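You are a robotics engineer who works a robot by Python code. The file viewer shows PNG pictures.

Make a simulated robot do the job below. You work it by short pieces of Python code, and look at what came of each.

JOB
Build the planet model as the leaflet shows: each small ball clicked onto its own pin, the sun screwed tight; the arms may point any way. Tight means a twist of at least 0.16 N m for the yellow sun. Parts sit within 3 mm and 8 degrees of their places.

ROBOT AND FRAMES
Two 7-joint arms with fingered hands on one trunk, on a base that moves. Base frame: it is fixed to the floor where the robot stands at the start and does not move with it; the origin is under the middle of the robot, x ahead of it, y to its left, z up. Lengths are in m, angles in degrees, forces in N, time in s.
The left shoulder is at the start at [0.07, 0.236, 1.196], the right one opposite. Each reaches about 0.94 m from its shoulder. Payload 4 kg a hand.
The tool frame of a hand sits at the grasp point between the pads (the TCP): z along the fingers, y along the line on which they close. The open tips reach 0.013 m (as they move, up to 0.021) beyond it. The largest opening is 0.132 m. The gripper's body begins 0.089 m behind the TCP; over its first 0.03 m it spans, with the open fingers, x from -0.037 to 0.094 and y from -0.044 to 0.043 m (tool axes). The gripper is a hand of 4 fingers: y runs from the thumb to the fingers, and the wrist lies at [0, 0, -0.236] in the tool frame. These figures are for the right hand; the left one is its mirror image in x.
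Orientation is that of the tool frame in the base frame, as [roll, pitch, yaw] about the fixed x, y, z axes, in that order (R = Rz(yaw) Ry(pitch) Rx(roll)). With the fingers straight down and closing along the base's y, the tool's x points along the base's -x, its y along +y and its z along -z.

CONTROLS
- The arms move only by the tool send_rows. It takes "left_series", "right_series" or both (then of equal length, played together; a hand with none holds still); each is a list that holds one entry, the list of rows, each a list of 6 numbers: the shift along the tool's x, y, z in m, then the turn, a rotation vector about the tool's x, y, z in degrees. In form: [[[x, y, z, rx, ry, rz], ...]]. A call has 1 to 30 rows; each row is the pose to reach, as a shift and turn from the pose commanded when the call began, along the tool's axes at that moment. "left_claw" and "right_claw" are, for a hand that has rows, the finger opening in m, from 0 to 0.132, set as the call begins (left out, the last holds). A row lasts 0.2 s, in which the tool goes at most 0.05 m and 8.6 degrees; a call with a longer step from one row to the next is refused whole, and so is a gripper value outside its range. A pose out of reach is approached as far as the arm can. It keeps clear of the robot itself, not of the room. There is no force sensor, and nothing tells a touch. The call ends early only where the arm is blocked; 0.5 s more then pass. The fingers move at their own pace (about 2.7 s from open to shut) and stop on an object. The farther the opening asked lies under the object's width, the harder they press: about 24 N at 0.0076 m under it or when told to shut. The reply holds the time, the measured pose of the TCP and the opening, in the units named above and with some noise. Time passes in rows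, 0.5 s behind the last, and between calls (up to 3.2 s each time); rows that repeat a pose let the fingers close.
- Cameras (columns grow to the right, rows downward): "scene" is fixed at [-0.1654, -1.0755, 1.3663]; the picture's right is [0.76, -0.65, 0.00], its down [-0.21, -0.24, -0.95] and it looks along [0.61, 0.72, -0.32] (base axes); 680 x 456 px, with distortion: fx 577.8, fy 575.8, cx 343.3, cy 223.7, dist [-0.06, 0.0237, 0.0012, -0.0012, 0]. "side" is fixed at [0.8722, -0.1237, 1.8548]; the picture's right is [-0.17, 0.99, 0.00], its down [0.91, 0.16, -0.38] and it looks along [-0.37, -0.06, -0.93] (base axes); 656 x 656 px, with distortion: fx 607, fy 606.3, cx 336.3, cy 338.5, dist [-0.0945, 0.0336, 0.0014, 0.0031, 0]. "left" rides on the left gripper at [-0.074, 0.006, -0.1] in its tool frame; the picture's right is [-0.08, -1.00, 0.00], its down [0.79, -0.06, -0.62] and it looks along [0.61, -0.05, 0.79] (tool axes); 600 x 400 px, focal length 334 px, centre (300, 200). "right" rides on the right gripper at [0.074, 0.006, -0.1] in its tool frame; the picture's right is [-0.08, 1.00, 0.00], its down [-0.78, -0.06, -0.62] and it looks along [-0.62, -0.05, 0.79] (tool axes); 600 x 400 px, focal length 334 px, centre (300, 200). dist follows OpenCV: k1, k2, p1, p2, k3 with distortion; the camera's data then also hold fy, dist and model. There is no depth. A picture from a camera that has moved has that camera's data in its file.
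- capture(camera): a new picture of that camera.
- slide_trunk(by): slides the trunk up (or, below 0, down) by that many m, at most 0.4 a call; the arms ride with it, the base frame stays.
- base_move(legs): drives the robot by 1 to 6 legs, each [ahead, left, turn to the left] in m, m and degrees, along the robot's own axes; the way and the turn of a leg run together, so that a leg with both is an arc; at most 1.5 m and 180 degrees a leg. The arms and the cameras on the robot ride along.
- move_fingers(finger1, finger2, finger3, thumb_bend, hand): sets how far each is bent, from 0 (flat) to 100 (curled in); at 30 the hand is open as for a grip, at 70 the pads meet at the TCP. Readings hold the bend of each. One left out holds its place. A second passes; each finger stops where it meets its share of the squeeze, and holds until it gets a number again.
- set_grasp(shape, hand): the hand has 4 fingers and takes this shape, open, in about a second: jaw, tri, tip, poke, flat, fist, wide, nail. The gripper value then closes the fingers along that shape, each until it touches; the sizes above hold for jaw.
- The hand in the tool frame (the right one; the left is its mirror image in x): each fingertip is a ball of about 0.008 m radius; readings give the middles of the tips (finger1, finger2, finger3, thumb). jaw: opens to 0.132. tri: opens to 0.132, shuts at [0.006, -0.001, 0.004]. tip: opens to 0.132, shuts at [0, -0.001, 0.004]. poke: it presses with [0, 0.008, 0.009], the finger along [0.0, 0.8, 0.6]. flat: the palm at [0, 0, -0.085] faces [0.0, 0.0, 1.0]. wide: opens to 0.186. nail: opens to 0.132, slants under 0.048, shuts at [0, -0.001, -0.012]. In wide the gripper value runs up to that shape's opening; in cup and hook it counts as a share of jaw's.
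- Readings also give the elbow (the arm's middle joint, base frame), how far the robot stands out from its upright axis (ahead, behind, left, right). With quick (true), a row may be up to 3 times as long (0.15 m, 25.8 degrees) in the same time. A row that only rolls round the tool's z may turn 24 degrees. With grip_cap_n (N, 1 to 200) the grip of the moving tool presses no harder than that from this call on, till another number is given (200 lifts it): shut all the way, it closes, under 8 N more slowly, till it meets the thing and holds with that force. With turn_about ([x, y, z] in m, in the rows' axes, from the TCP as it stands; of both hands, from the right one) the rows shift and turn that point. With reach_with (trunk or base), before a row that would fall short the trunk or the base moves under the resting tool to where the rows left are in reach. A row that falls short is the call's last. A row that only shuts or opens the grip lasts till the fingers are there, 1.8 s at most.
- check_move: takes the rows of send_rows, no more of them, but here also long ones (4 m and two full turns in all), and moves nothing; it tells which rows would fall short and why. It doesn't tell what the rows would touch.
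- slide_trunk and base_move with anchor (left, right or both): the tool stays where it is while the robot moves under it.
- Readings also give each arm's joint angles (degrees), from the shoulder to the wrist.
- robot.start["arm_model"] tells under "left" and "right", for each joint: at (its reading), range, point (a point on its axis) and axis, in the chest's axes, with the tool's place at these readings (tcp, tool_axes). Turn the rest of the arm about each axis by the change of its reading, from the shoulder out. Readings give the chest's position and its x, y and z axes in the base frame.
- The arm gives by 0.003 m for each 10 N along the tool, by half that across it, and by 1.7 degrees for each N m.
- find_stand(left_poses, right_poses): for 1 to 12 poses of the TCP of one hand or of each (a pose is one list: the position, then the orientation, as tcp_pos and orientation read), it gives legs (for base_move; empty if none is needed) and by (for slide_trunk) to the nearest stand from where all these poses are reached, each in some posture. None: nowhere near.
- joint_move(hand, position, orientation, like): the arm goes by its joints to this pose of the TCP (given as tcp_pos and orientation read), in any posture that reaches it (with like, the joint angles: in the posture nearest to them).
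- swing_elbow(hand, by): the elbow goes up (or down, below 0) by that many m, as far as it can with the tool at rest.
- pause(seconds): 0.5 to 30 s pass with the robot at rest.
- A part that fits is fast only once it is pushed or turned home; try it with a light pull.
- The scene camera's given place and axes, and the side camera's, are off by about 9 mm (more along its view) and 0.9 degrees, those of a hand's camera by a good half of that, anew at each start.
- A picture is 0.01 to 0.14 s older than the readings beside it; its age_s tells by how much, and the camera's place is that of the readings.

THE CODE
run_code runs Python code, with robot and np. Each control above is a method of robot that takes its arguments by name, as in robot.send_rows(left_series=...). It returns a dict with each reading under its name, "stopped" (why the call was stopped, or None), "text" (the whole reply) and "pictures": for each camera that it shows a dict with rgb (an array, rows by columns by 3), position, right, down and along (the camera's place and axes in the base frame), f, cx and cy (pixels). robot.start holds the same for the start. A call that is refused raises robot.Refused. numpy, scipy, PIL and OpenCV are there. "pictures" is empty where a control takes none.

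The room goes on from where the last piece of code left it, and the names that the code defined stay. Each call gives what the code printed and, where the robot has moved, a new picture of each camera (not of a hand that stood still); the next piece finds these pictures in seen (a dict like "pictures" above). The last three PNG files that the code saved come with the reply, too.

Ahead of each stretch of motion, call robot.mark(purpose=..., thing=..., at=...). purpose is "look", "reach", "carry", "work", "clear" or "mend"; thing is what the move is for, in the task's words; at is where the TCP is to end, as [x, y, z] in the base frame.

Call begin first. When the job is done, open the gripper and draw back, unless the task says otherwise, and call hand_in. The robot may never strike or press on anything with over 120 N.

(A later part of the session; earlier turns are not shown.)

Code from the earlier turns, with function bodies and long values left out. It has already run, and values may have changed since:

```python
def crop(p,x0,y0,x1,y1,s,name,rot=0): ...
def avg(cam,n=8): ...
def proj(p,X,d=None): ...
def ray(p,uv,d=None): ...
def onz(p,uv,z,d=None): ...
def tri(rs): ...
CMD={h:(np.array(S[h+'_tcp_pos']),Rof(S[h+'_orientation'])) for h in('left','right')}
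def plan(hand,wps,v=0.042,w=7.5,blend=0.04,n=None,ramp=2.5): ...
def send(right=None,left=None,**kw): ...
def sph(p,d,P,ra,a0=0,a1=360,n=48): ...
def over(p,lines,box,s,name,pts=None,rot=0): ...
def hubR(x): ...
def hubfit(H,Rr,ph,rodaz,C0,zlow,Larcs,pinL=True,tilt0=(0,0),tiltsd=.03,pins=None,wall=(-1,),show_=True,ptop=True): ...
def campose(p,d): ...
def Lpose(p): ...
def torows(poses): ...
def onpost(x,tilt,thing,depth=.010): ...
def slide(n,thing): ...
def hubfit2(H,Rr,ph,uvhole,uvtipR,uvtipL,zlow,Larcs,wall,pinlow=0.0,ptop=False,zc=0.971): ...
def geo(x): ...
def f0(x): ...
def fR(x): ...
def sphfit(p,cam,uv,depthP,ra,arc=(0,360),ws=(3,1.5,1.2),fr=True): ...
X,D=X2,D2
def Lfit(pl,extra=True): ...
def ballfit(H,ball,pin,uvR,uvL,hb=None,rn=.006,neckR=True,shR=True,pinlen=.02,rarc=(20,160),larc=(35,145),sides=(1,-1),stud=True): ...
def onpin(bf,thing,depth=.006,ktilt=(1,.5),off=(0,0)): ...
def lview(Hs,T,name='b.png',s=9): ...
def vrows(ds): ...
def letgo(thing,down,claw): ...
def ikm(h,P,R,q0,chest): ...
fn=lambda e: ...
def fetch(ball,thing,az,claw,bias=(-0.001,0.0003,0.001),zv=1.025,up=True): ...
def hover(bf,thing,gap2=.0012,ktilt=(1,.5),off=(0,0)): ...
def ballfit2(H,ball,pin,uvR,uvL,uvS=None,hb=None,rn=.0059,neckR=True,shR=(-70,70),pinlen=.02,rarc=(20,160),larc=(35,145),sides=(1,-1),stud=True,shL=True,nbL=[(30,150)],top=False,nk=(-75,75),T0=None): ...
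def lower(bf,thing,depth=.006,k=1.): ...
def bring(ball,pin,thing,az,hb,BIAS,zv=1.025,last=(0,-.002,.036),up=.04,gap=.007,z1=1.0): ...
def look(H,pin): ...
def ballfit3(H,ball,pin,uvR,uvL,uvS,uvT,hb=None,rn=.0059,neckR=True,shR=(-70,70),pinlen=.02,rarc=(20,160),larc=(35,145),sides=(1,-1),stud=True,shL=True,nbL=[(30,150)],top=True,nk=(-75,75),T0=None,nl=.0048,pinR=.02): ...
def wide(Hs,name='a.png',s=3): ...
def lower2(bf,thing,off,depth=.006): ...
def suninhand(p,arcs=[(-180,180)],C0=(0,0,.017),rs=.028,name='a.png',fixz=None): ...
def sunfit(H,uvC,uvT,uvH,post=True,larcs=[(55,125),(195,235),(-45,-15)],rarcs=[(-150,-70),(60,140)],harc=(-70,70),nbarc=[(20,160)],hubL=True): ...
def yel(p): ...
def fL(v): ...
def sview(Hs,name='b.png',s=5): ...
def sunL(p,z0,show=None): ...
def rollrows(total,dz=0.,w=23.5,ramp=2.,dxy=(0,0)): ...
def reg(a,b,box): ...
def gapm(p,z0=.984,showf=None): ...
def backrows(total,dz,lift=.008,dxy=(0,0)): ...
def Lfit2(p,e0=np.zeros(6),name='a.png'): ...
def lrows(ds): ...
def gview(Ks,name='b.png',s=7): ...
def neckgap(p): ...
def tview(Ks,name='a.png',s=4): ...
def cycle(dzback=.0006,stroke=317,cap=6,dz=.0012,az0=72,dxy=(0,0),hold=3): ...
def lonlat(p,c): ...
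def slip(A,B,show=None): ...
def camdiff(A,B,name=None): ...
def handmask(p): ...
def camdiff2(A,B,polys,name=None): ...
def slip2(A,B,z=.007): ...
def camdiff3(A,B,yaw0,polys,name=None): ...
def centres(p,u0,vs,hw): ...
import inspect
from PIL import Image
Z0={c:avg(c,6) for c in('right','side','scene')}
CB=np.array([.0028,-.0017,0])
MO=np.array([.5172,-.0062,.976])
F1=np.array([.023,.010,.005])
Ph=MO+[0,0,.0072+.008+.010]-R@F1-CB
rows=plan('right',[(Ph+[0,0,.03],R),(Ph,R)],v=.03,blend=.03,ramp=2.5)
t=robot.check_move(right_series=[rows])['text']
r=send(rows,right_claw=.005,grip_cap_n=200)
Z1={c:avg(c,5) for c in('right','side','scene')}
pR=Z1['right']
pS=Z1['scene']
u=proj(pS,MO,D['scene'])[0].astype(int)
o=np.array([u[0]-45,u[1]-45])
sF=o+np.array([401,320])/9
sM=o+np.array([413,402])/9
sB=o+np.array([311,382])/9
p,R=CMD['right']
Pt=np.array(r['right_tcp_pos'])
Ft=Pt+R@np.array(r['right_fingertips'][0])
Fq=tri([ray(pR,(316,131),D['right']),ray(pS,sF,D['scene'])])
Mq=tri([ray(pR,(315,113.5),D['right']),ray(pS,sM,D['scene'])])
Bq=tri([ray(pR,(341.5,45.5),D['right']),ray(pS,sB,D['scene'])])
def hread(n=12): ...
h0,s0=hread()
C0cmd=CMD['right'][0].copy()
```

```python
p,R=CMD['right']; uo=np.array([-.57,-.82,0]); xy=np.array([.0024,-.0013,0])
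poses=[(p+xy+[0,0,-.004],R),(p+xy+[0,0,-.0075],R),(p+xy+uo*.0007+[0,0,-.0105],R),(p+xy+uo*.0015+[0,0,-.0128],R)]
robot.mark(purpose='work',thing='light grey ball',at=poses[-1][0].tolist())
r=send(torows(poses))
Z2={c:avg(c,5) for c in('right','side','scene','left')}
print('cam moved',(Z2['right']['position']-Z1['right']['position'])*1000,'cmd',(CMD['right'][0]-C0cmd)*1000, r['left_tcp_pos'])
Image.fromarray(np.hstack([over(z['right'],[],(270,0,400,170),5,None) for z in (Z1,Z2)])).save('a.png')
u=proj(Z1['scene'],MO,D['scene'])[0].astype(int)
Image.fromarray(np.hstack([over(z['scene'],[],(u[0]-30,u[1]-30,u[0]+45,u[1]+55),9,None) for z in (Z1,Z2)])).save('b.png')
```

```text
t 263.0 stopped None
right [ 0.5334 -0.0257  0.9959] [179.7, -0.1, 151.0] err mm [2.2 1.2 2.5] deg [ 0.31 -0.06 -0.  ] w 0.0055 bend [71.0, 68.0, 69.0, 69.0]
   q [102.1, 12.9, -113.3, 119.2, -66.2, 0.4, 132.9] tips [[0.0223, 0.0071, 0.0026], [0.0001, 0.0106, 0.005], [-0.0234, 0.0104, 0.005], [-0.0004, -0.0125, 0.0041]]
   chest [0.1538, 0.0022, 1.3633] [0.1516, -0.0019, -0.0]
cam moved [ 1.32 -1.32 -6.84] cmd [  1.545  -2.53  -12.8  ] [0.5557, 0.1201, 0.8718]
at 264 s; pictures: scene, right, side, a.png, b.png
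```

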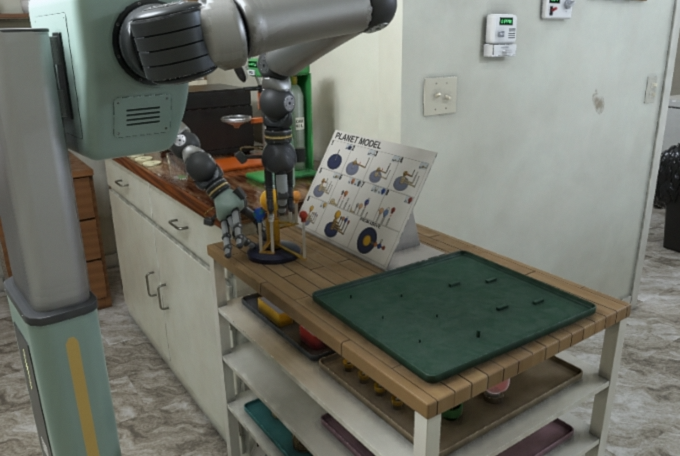

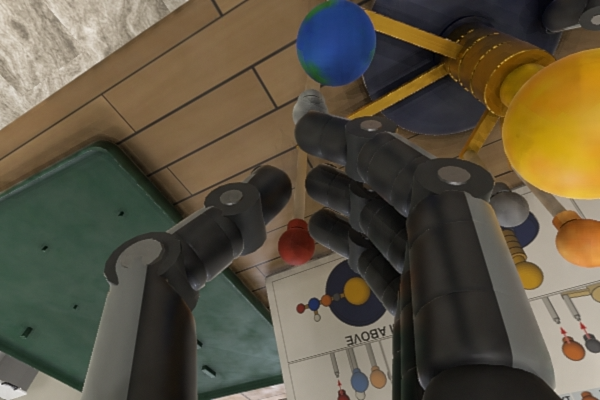

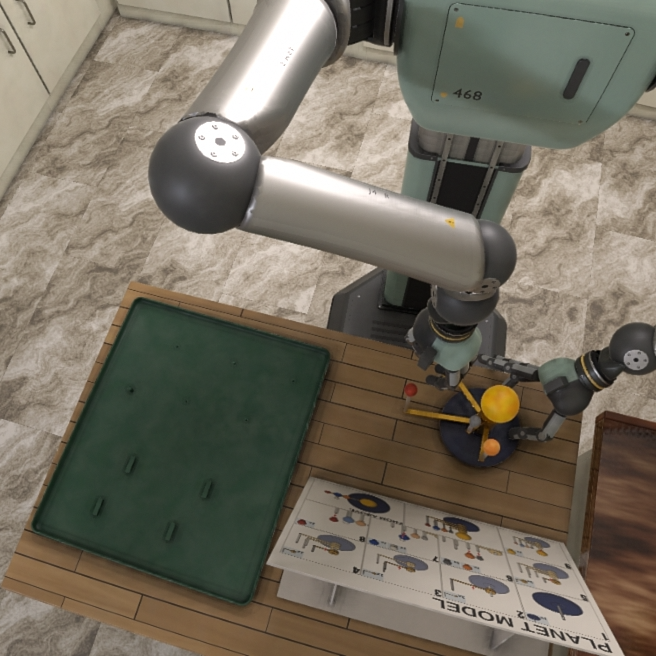

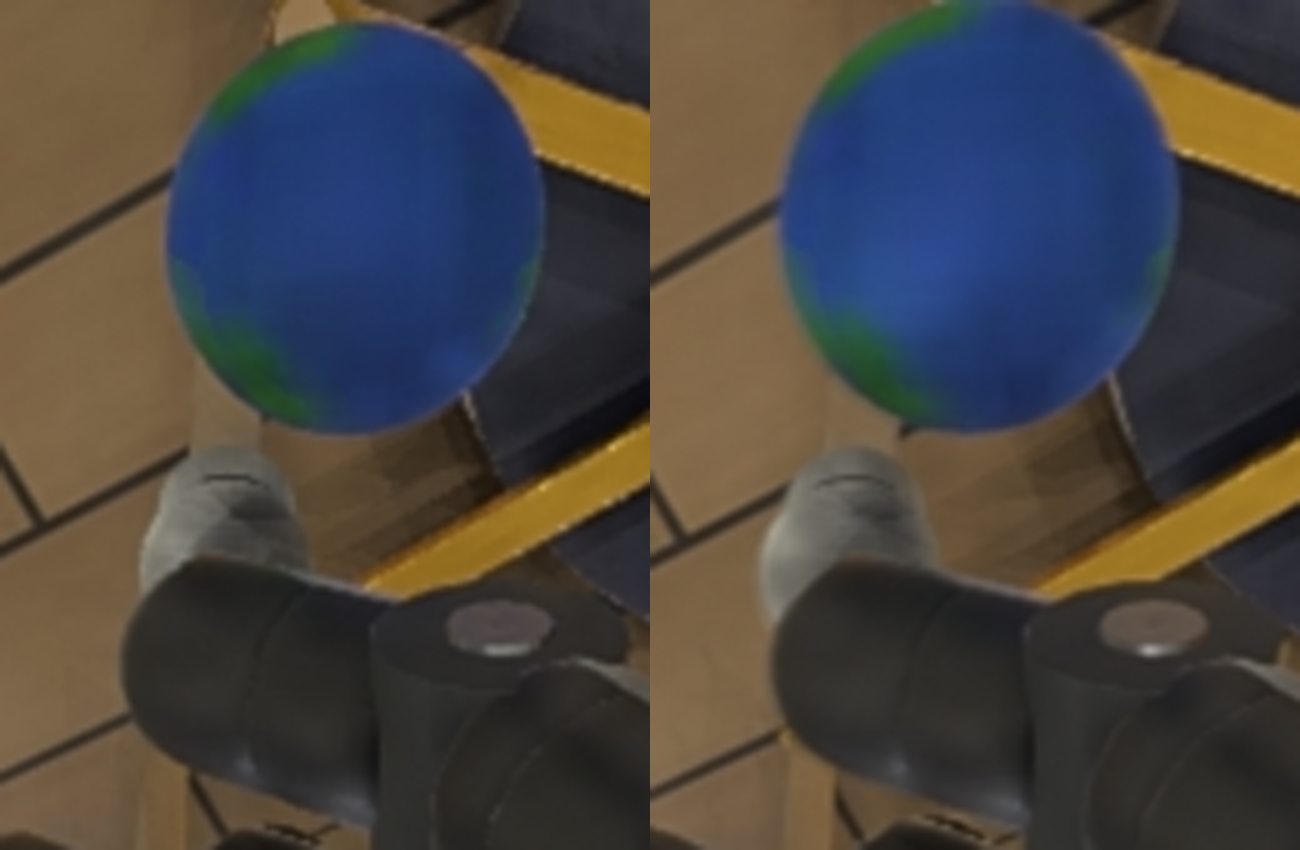

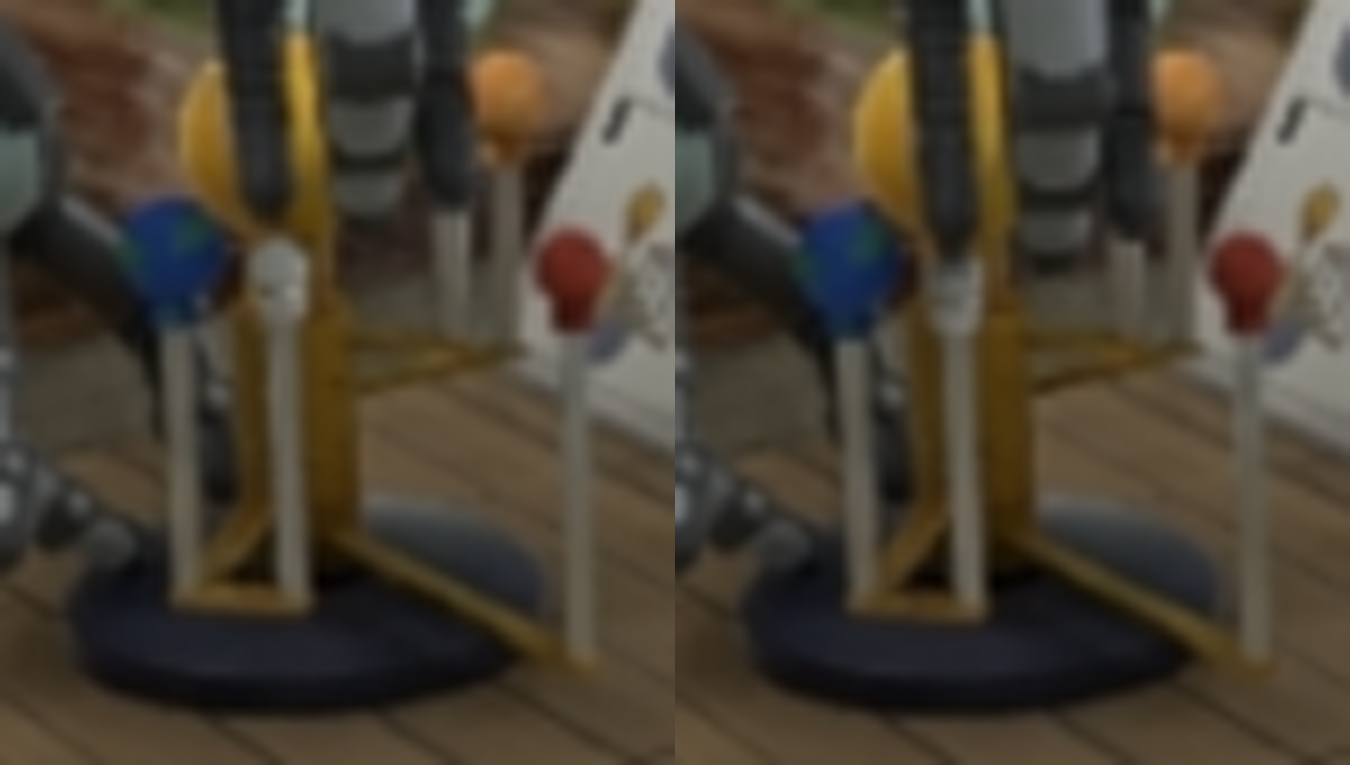

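```python
p,R=CMD['right']; ub_=np.array([-.754,-.657,0])
Pm=C0cmd+[.0022,-.0011,-.0064]; Pb=Pm+[-.0172,.0215,.0100]+ub_*.0007
poses=[(Pm+[0,0,.004],R),(Pm+(Pb-Pm)*[.15,.15,0]+[0,0,.016],R),(Pm+(Pb-Pm)*[.75,.75,0]+[0,0,.018],R),(Pb+[0,0,.004],R)]
press=[(Pb+[0,0,-.0008],R),(Pb+ub_*.0008+[0,0,-.0038],R),(Pb+ub_*.0016+[0,0,-.0062],R)]
robot.mark(purpose='work',thing='blue ball',at=press[-1][0].tolist())
r=send(torows(poses+press))
Z3={c:avg(c,5) for c in('right','side','scene','left')}
print(r['left_tcp_pos'])
Image.fromarray(np.hstack([over(z['right'],[],(250,40,400,220),4,None) for z in (Z2,Z3)])).save('a.png')
Image.fromarray(np.hstack([over(z['scene'],[],(u[0]-30,u[1]-30,u[0]+45,u[1]+55),9,None) for z in (Z1,Z3)])).save('b.png')
```

```text
t 266.4 stopped None
right [ 0.5146 -0.0041  1.005 ] [179.8, -0.1, 150.9] err mm [1.7 1.4 1.4] deg [ 0.22 -0.01 -0.1 ] w 0.0055 bend [70.0, 68.0, 69.0, 69.0]
   q [102.3, 9.2, -111.4, 120.0, -67.1, 0.8, 137.8] tips [[0.0235, 0.0106, 0.0033], [0.0001, 0.0106, 0.005], [-0.0234, 0.0104, 0.005], [-0.0004, -0.0125, 0.0041]]
   chest [0.1529, 0.0021, 1.3663] [0.1517, -0.0019, -0.0]
[0.5557, 0.1199, 0.8715]
at 266 s; pictures: scene, right, side, a.png, b.png
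```

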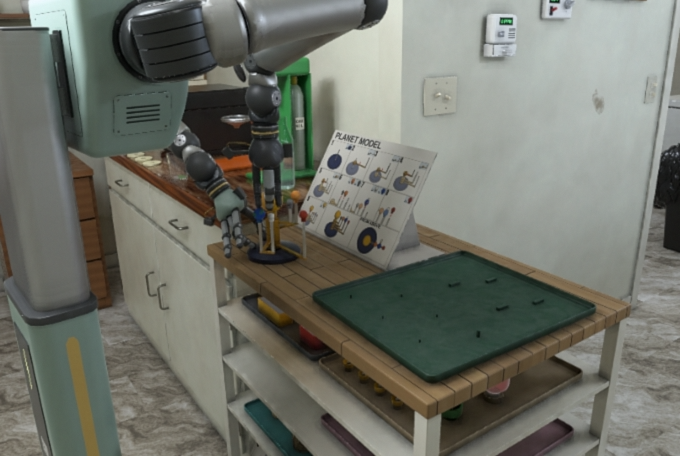

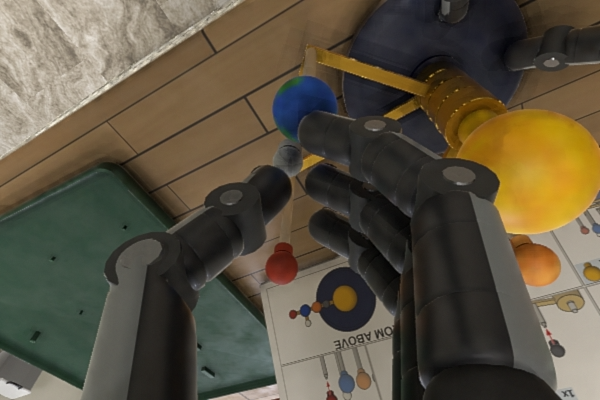

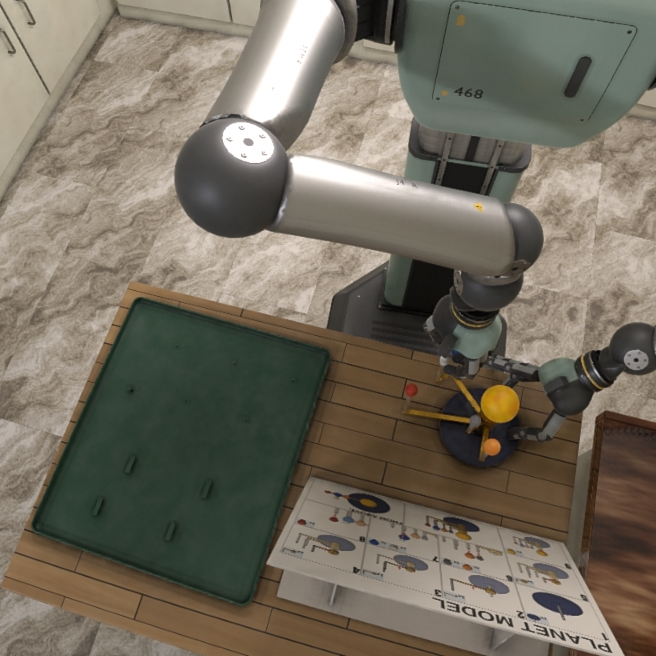

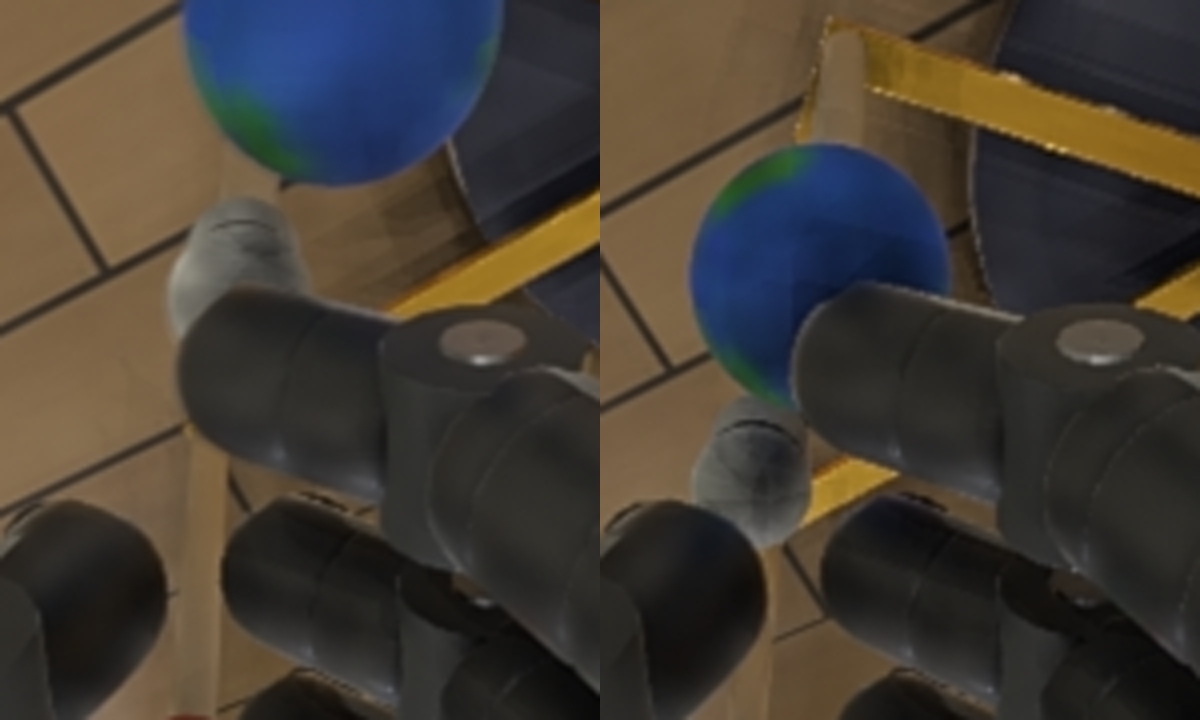

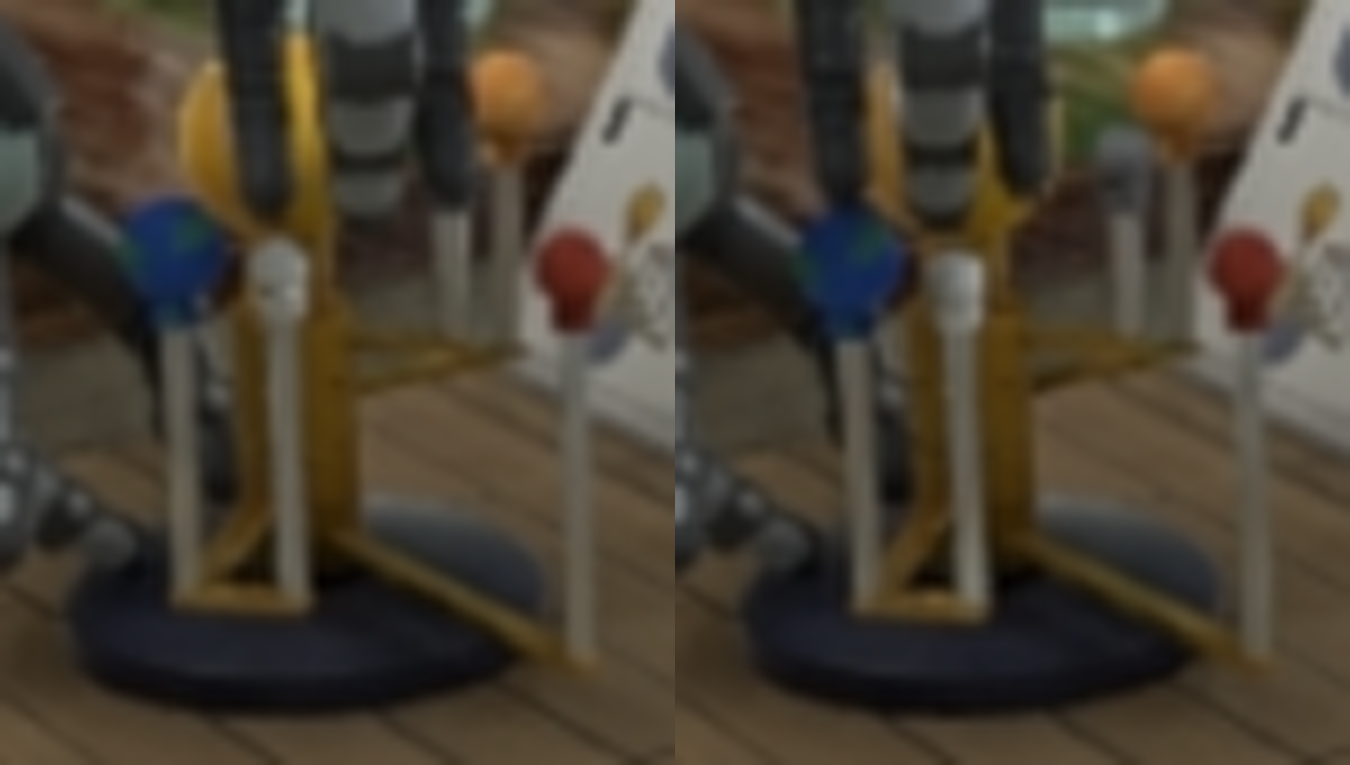

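```python
p,R=CMD['right']; pl_,Rl_=CMD['left']; zl=Rl_[:,2]
PR=np.array([.47,-.17,1.11]); PLe=pl_+[0,0,.035]-zl*.13
rr_=vrows([.006,.018,.034]); 
ll_=[[float(a) for a in np.r_[Rl_.T@d_,0,0,0]] for d_ in (np.zeros(3),np.array([0,0,.007]),np.array([0,0,.016])-zl*.006)]
robot.mark(purpose='clear',thing='planet model',at=PR.tolist())
r=send(rr_,ll_)
p,R=CMD['right']; pl_,Rl_=CMD['left']
rr_=plan('right',[(p+[0,-.005,.04],R),(PR,R)],v=.04,blend=.035,ramp=2.5,n=8)
ll_=plan('left',[(pl_+[0,0,.016]-zl*.025,Rl_),(PLe,Rl_)],v=.035,blend=.02,ramp=2.5,n=8)
t=robot.check_move(right_series=[rr_],left_series=[ll_])['text']; print(t.split('\n')[0]); assert t.startswith('every')
print(np.round([p+R@np.array(q[:3]) for q in rr_],3)); print(np.round([pl_+Rl_@np.array(q[:3]) for q in ll_],3))
r=send(rr_,ll_,right_claw=.1,left_claw=.1)
Z4={c:avg(c,8) for c in('right','side','scene','left')}
over(Z4['scene'],[],(u[0]-35,u[1]-35,u[0]+110,u[1]+60),9,'a.png')
over(Z4['side'],[],(390,320,550,490),6,'b.png')
Image.fromarray(np.rot90(Z4['left']['rgb'],2)).resize((1200,800),Image.LANCZOS).save('c.png')
```

```text
t 268.1 stopped None
right [ 0.5137 -0.0067  1.0355] [180.0, 0.2, 151.0] err mm [ 0.8 -1.2 -2.1] deg [-0.1  -0.17  0.  ] w 0.0049 bend [68.0, 68.0, 69.0, 69.0]
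   q [106.6, 10.0, -108.6, 122.6, -68.4, 5.4, 139.9] tips [[0.0236, 0.0115, 0.0052], [0.0001, 0.0106, 0.005], [-0.0234, 0.0104, 0.005], [-0.0004, -0.0125, 0.0041]]
left [0.552  0.1242 0.8869] [179.9, -40.1, -62.1] err mm [ 0.1  0.7 -0.5] deg [-0.12  0.02 -0.16] w 0.0395 bend [1.0, 58.0, 1.0, 58.0]
   q [66.6, 63.3, -116.6, 123.1, -10.5, -18.3, -30.3] tips [[-0.0225, 0.1013, -0.0106], [-0.0002, 0.0279, 0.0046], [0.0232, 0.1011, -0.0102], [-0.0004, -0.0297, 0.0041]]
   chest [0.155, 0.0013, 1.3616] [0.1516, -0.0019, -0.0]
right hand would fall short: row 7, 8 (row 7: joint 4, 5 at its end (1 is at the shoulder); short by 0.024 m and 0.0 degrees; the last pose is in reach with the trunk moved by -0.15 m; with reach_with the robot looks for a place from which the rows are in reach)
Traceback (most recent call last):
  File "code148", line 11, in <module>
    t=robot.check_move(right_series=[rr_],left_series=[ll_])['text']; print(t.split('\n')[0]); assert t.startswith('every')
                                                                                                      ~~~~~~~~~~~~^^^^^^^^^
AssertionError
at 268 s; pictures: scene, right, left, side
```

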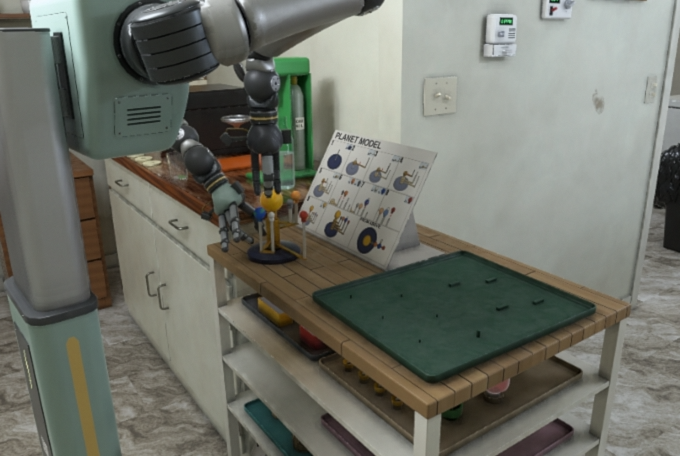

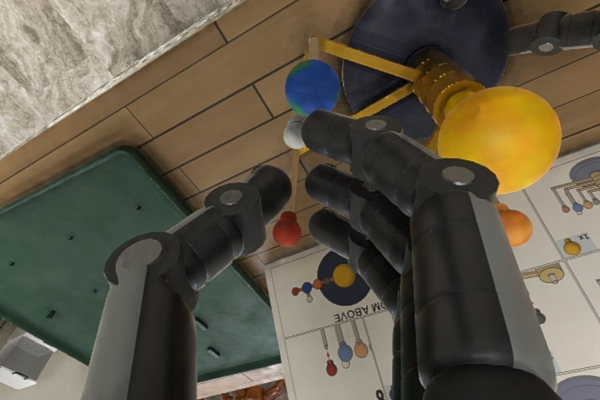

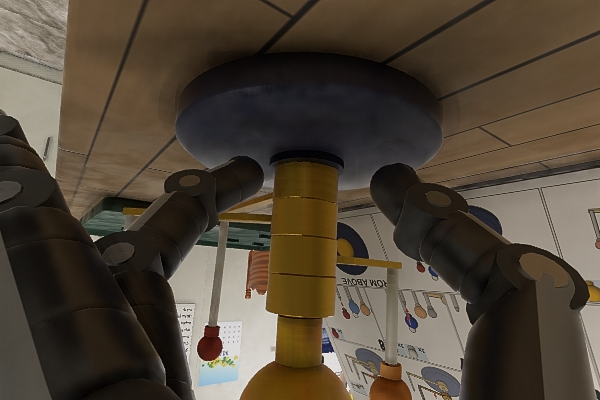

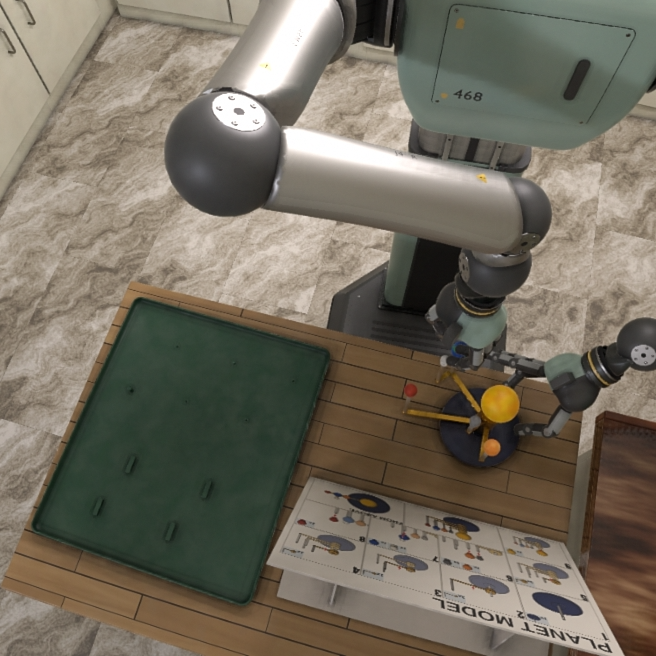

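```python
p,R=CMD['right']; pl_,Rl_=CMD['left']
ll_=plan('left',[(pl_+[0,0,.016]-zl*.025,Rl_),(PLe,Rl_)],v=.035,blend=.02,ramp=2.5,n=8)
for PR in (np.array([.54,-.2,1.09]),np.array([.57,-.2,1.09]),np.array([.59,-.21,1.08])):
    rr_=plan('right',[(p+[0,-.012,.03],R),(PR,R)],v=.04,blend=.03,ramp=2.5,n=8)
    t=robot.check_move(right_series=[rr_],left_series=[ll_])['text']; print(PR,t.split('\n')[0])
    if t.startswith('every'): break
assert t.startswith('every')
print(np.round([p+R@np.array(q[:3]) for q in rr_],3)); print(np.round([pl_+Rl_@np.array(q[:3]) for q in ll_],3))
robot.mark(purpose='clear',thing='planet model',at=PR.tolist())
r=send(rr_,ll_,right_claw=.1,left_claw=.1)
Z4={c:avg(c,8) for c in('right','side','scene','left')}
over(Z4['scene'],[],(u[0]-35,u[1]-35,u[0]+110,u[1]+60),9,'a.png')
over(Z4['side'],[],(390,320,550,490),6,'b.png')
Image.fromarray(np.ascontiguousarray(np.rot90(Z4['left']['rgb'],2))).resize((1200,800),Image.LANCZOS).save('c.png')
```

```text
[ 0.54 -0.2   1.09] every row is in reach
[[ 0.513 -0.008  1.045]
 [ 0.514 -0.021  1.063]
 [ 0.519 -0.057  1.072]
 [ 0.524 -0.095  1.077]
 [ 0.53  -0.132  1.082]
 [ 0.536 -0.17   1.086]
 [ 0.539 -0.192  1.089]
 [ 0.54  -0.2    1.09 ]]
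[[0.551 0.125 0.892]
 [0.548 0.131 0.906]
 [0.542 0.142 0.927]
 [0.535 0.155 0.947]
 [0.528 0.169 0.966]
 [0.52  0.183 0.986]
 [0.516 0.191 0.998]
 [0.514 0.194 1.001]]
t 270.2 stopped None
right [ 0.5403 -0.1998  1.0879] [180.0, 0.1, 151.0] err mm [ 0.3  0.2 -2.1] deg [-0.05 -0.09  0.  ] w 0.0998 bend [40.0, 40.0, 40.0, 40.0]
   q [119.9, 45.1, -117.3, 134.8, -71.8, 10.8, 115.4] tips [[0.0235, 0.0583, 0.0056], [-0.0003, 0.0577, 0.0063], [-0.0232, 0.0579, 0.0055], [0.0008, -0.0595, 0.0043]]
left [0.5143 0.1947 1.0014] [179.9, -40.1, -62.1] err mm [-0.2  0.8 -0. ] deg [-0.12  0.02 -0.16] w 0.0979 bend [1.0, 40.0, 1.0, 41.0]
   q [78.2, 88.2, -110.1, 140.0, -29.4, -9.4, -26.7] tips [[-0.0225, 0.1013, -0.0106], [-0.0004, 0.0585, 0.0053], [0.0232, 0.1011, -0.0102], [0.0, -0.0605, 0.0027]]
   chest [0.1552, -0.0, 1.3635] [0.1516, -0.0019, -0.0]
at 270 s; pictures: scene, right, left, side, a.png, b.png, c.png
```

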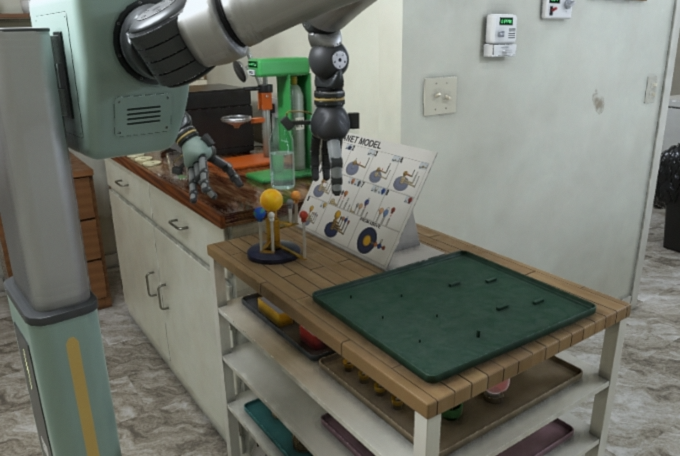

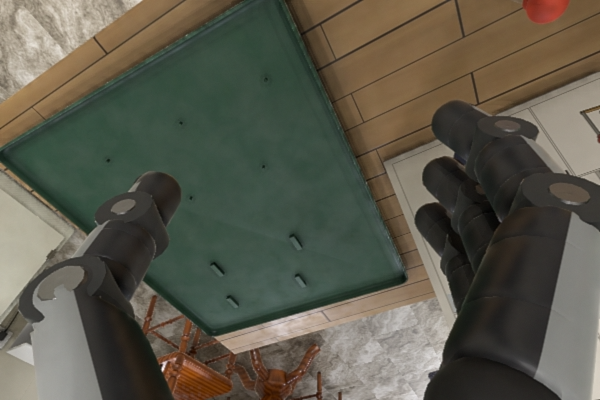

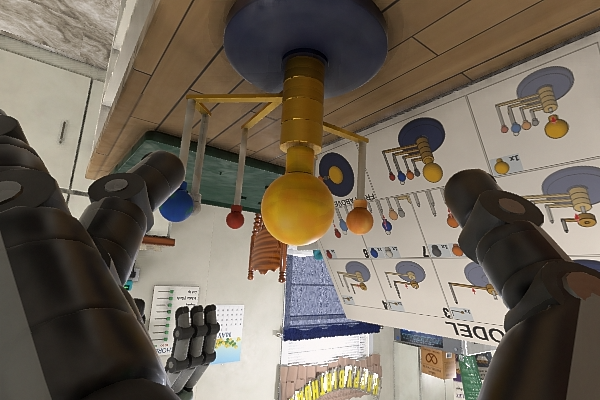

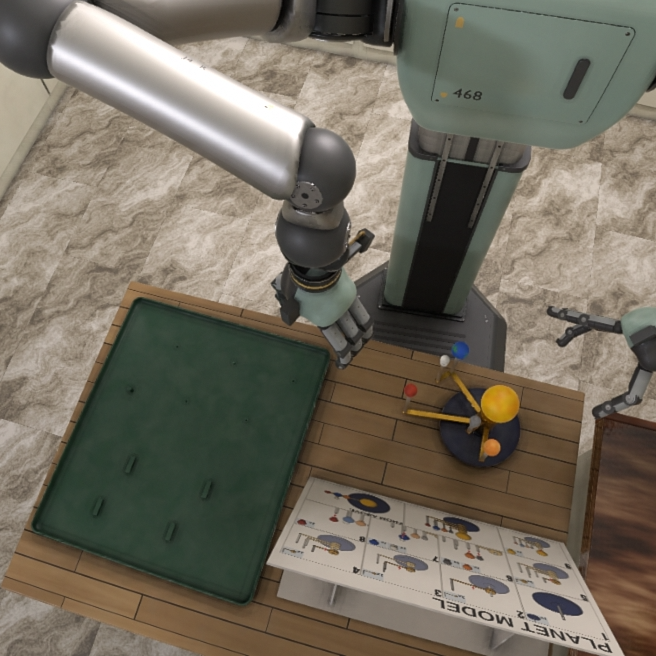

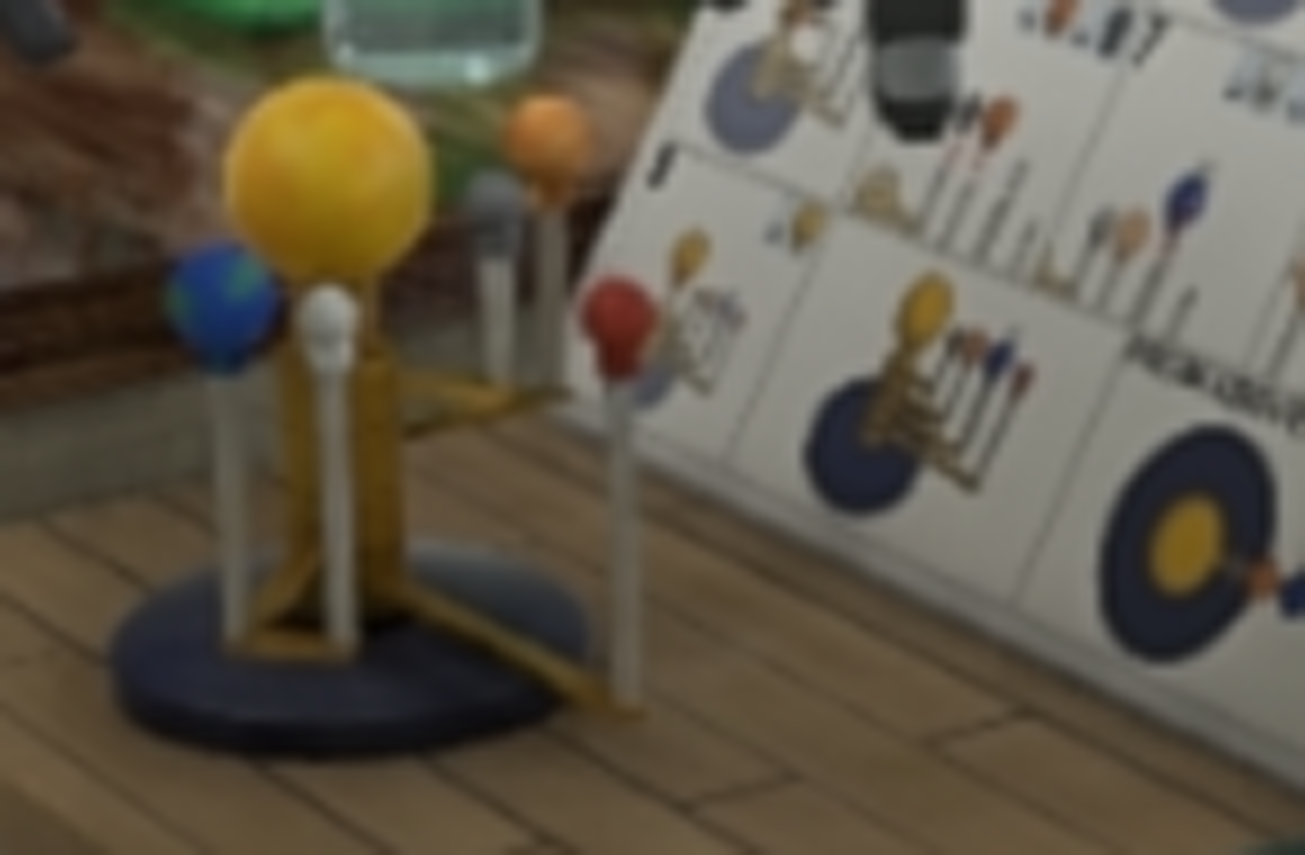

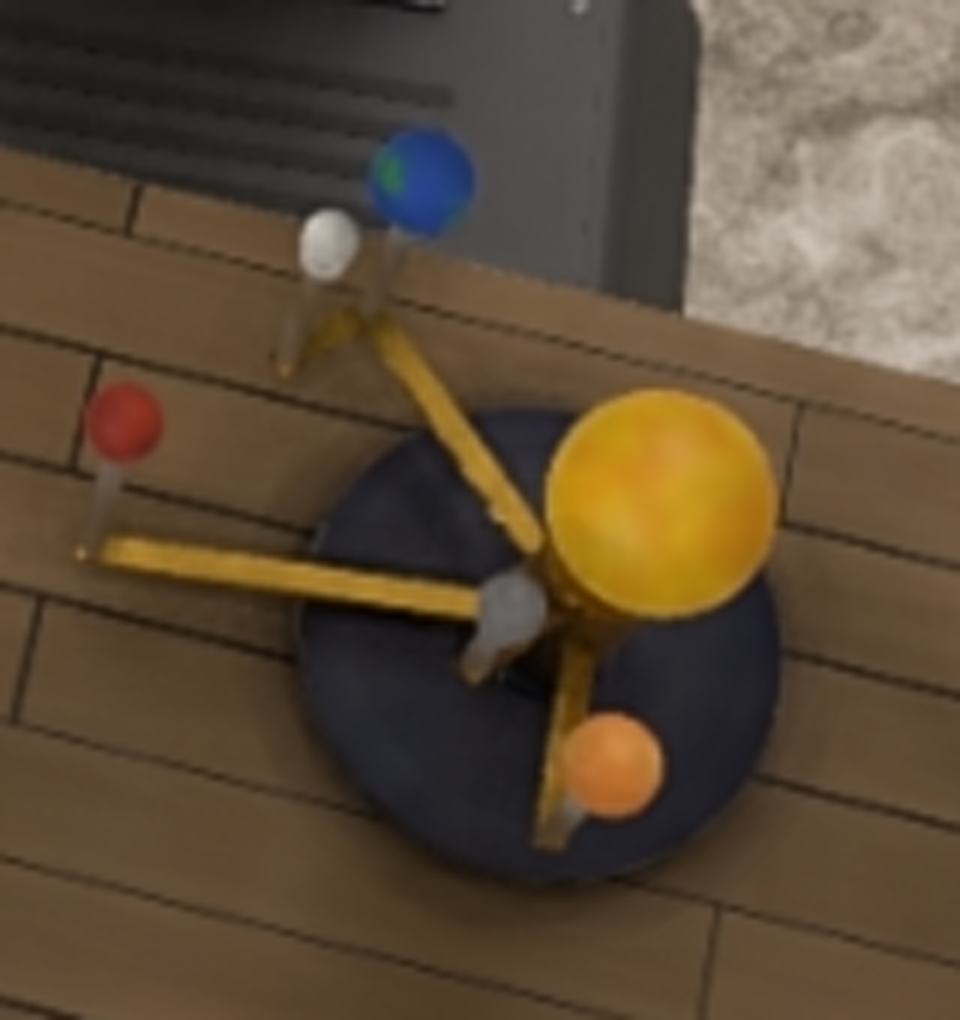

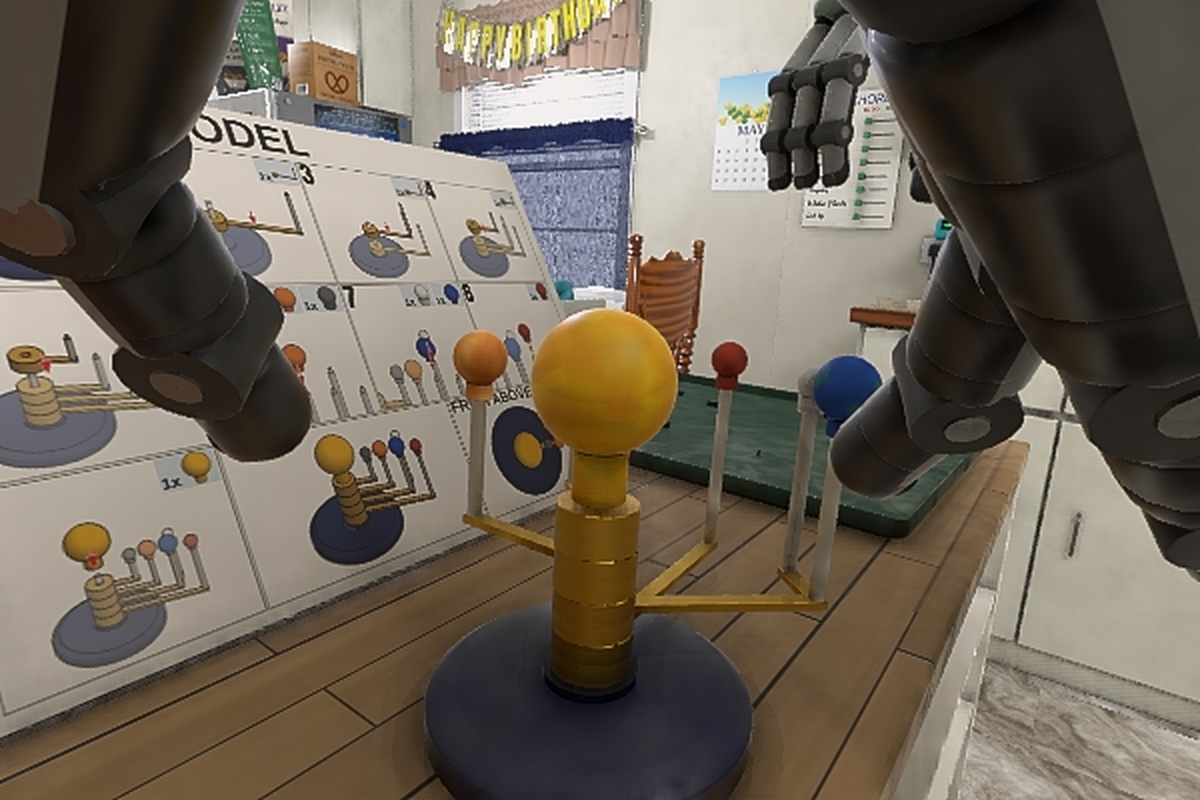

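Request:
hand_in()

```text
Handed in.
```

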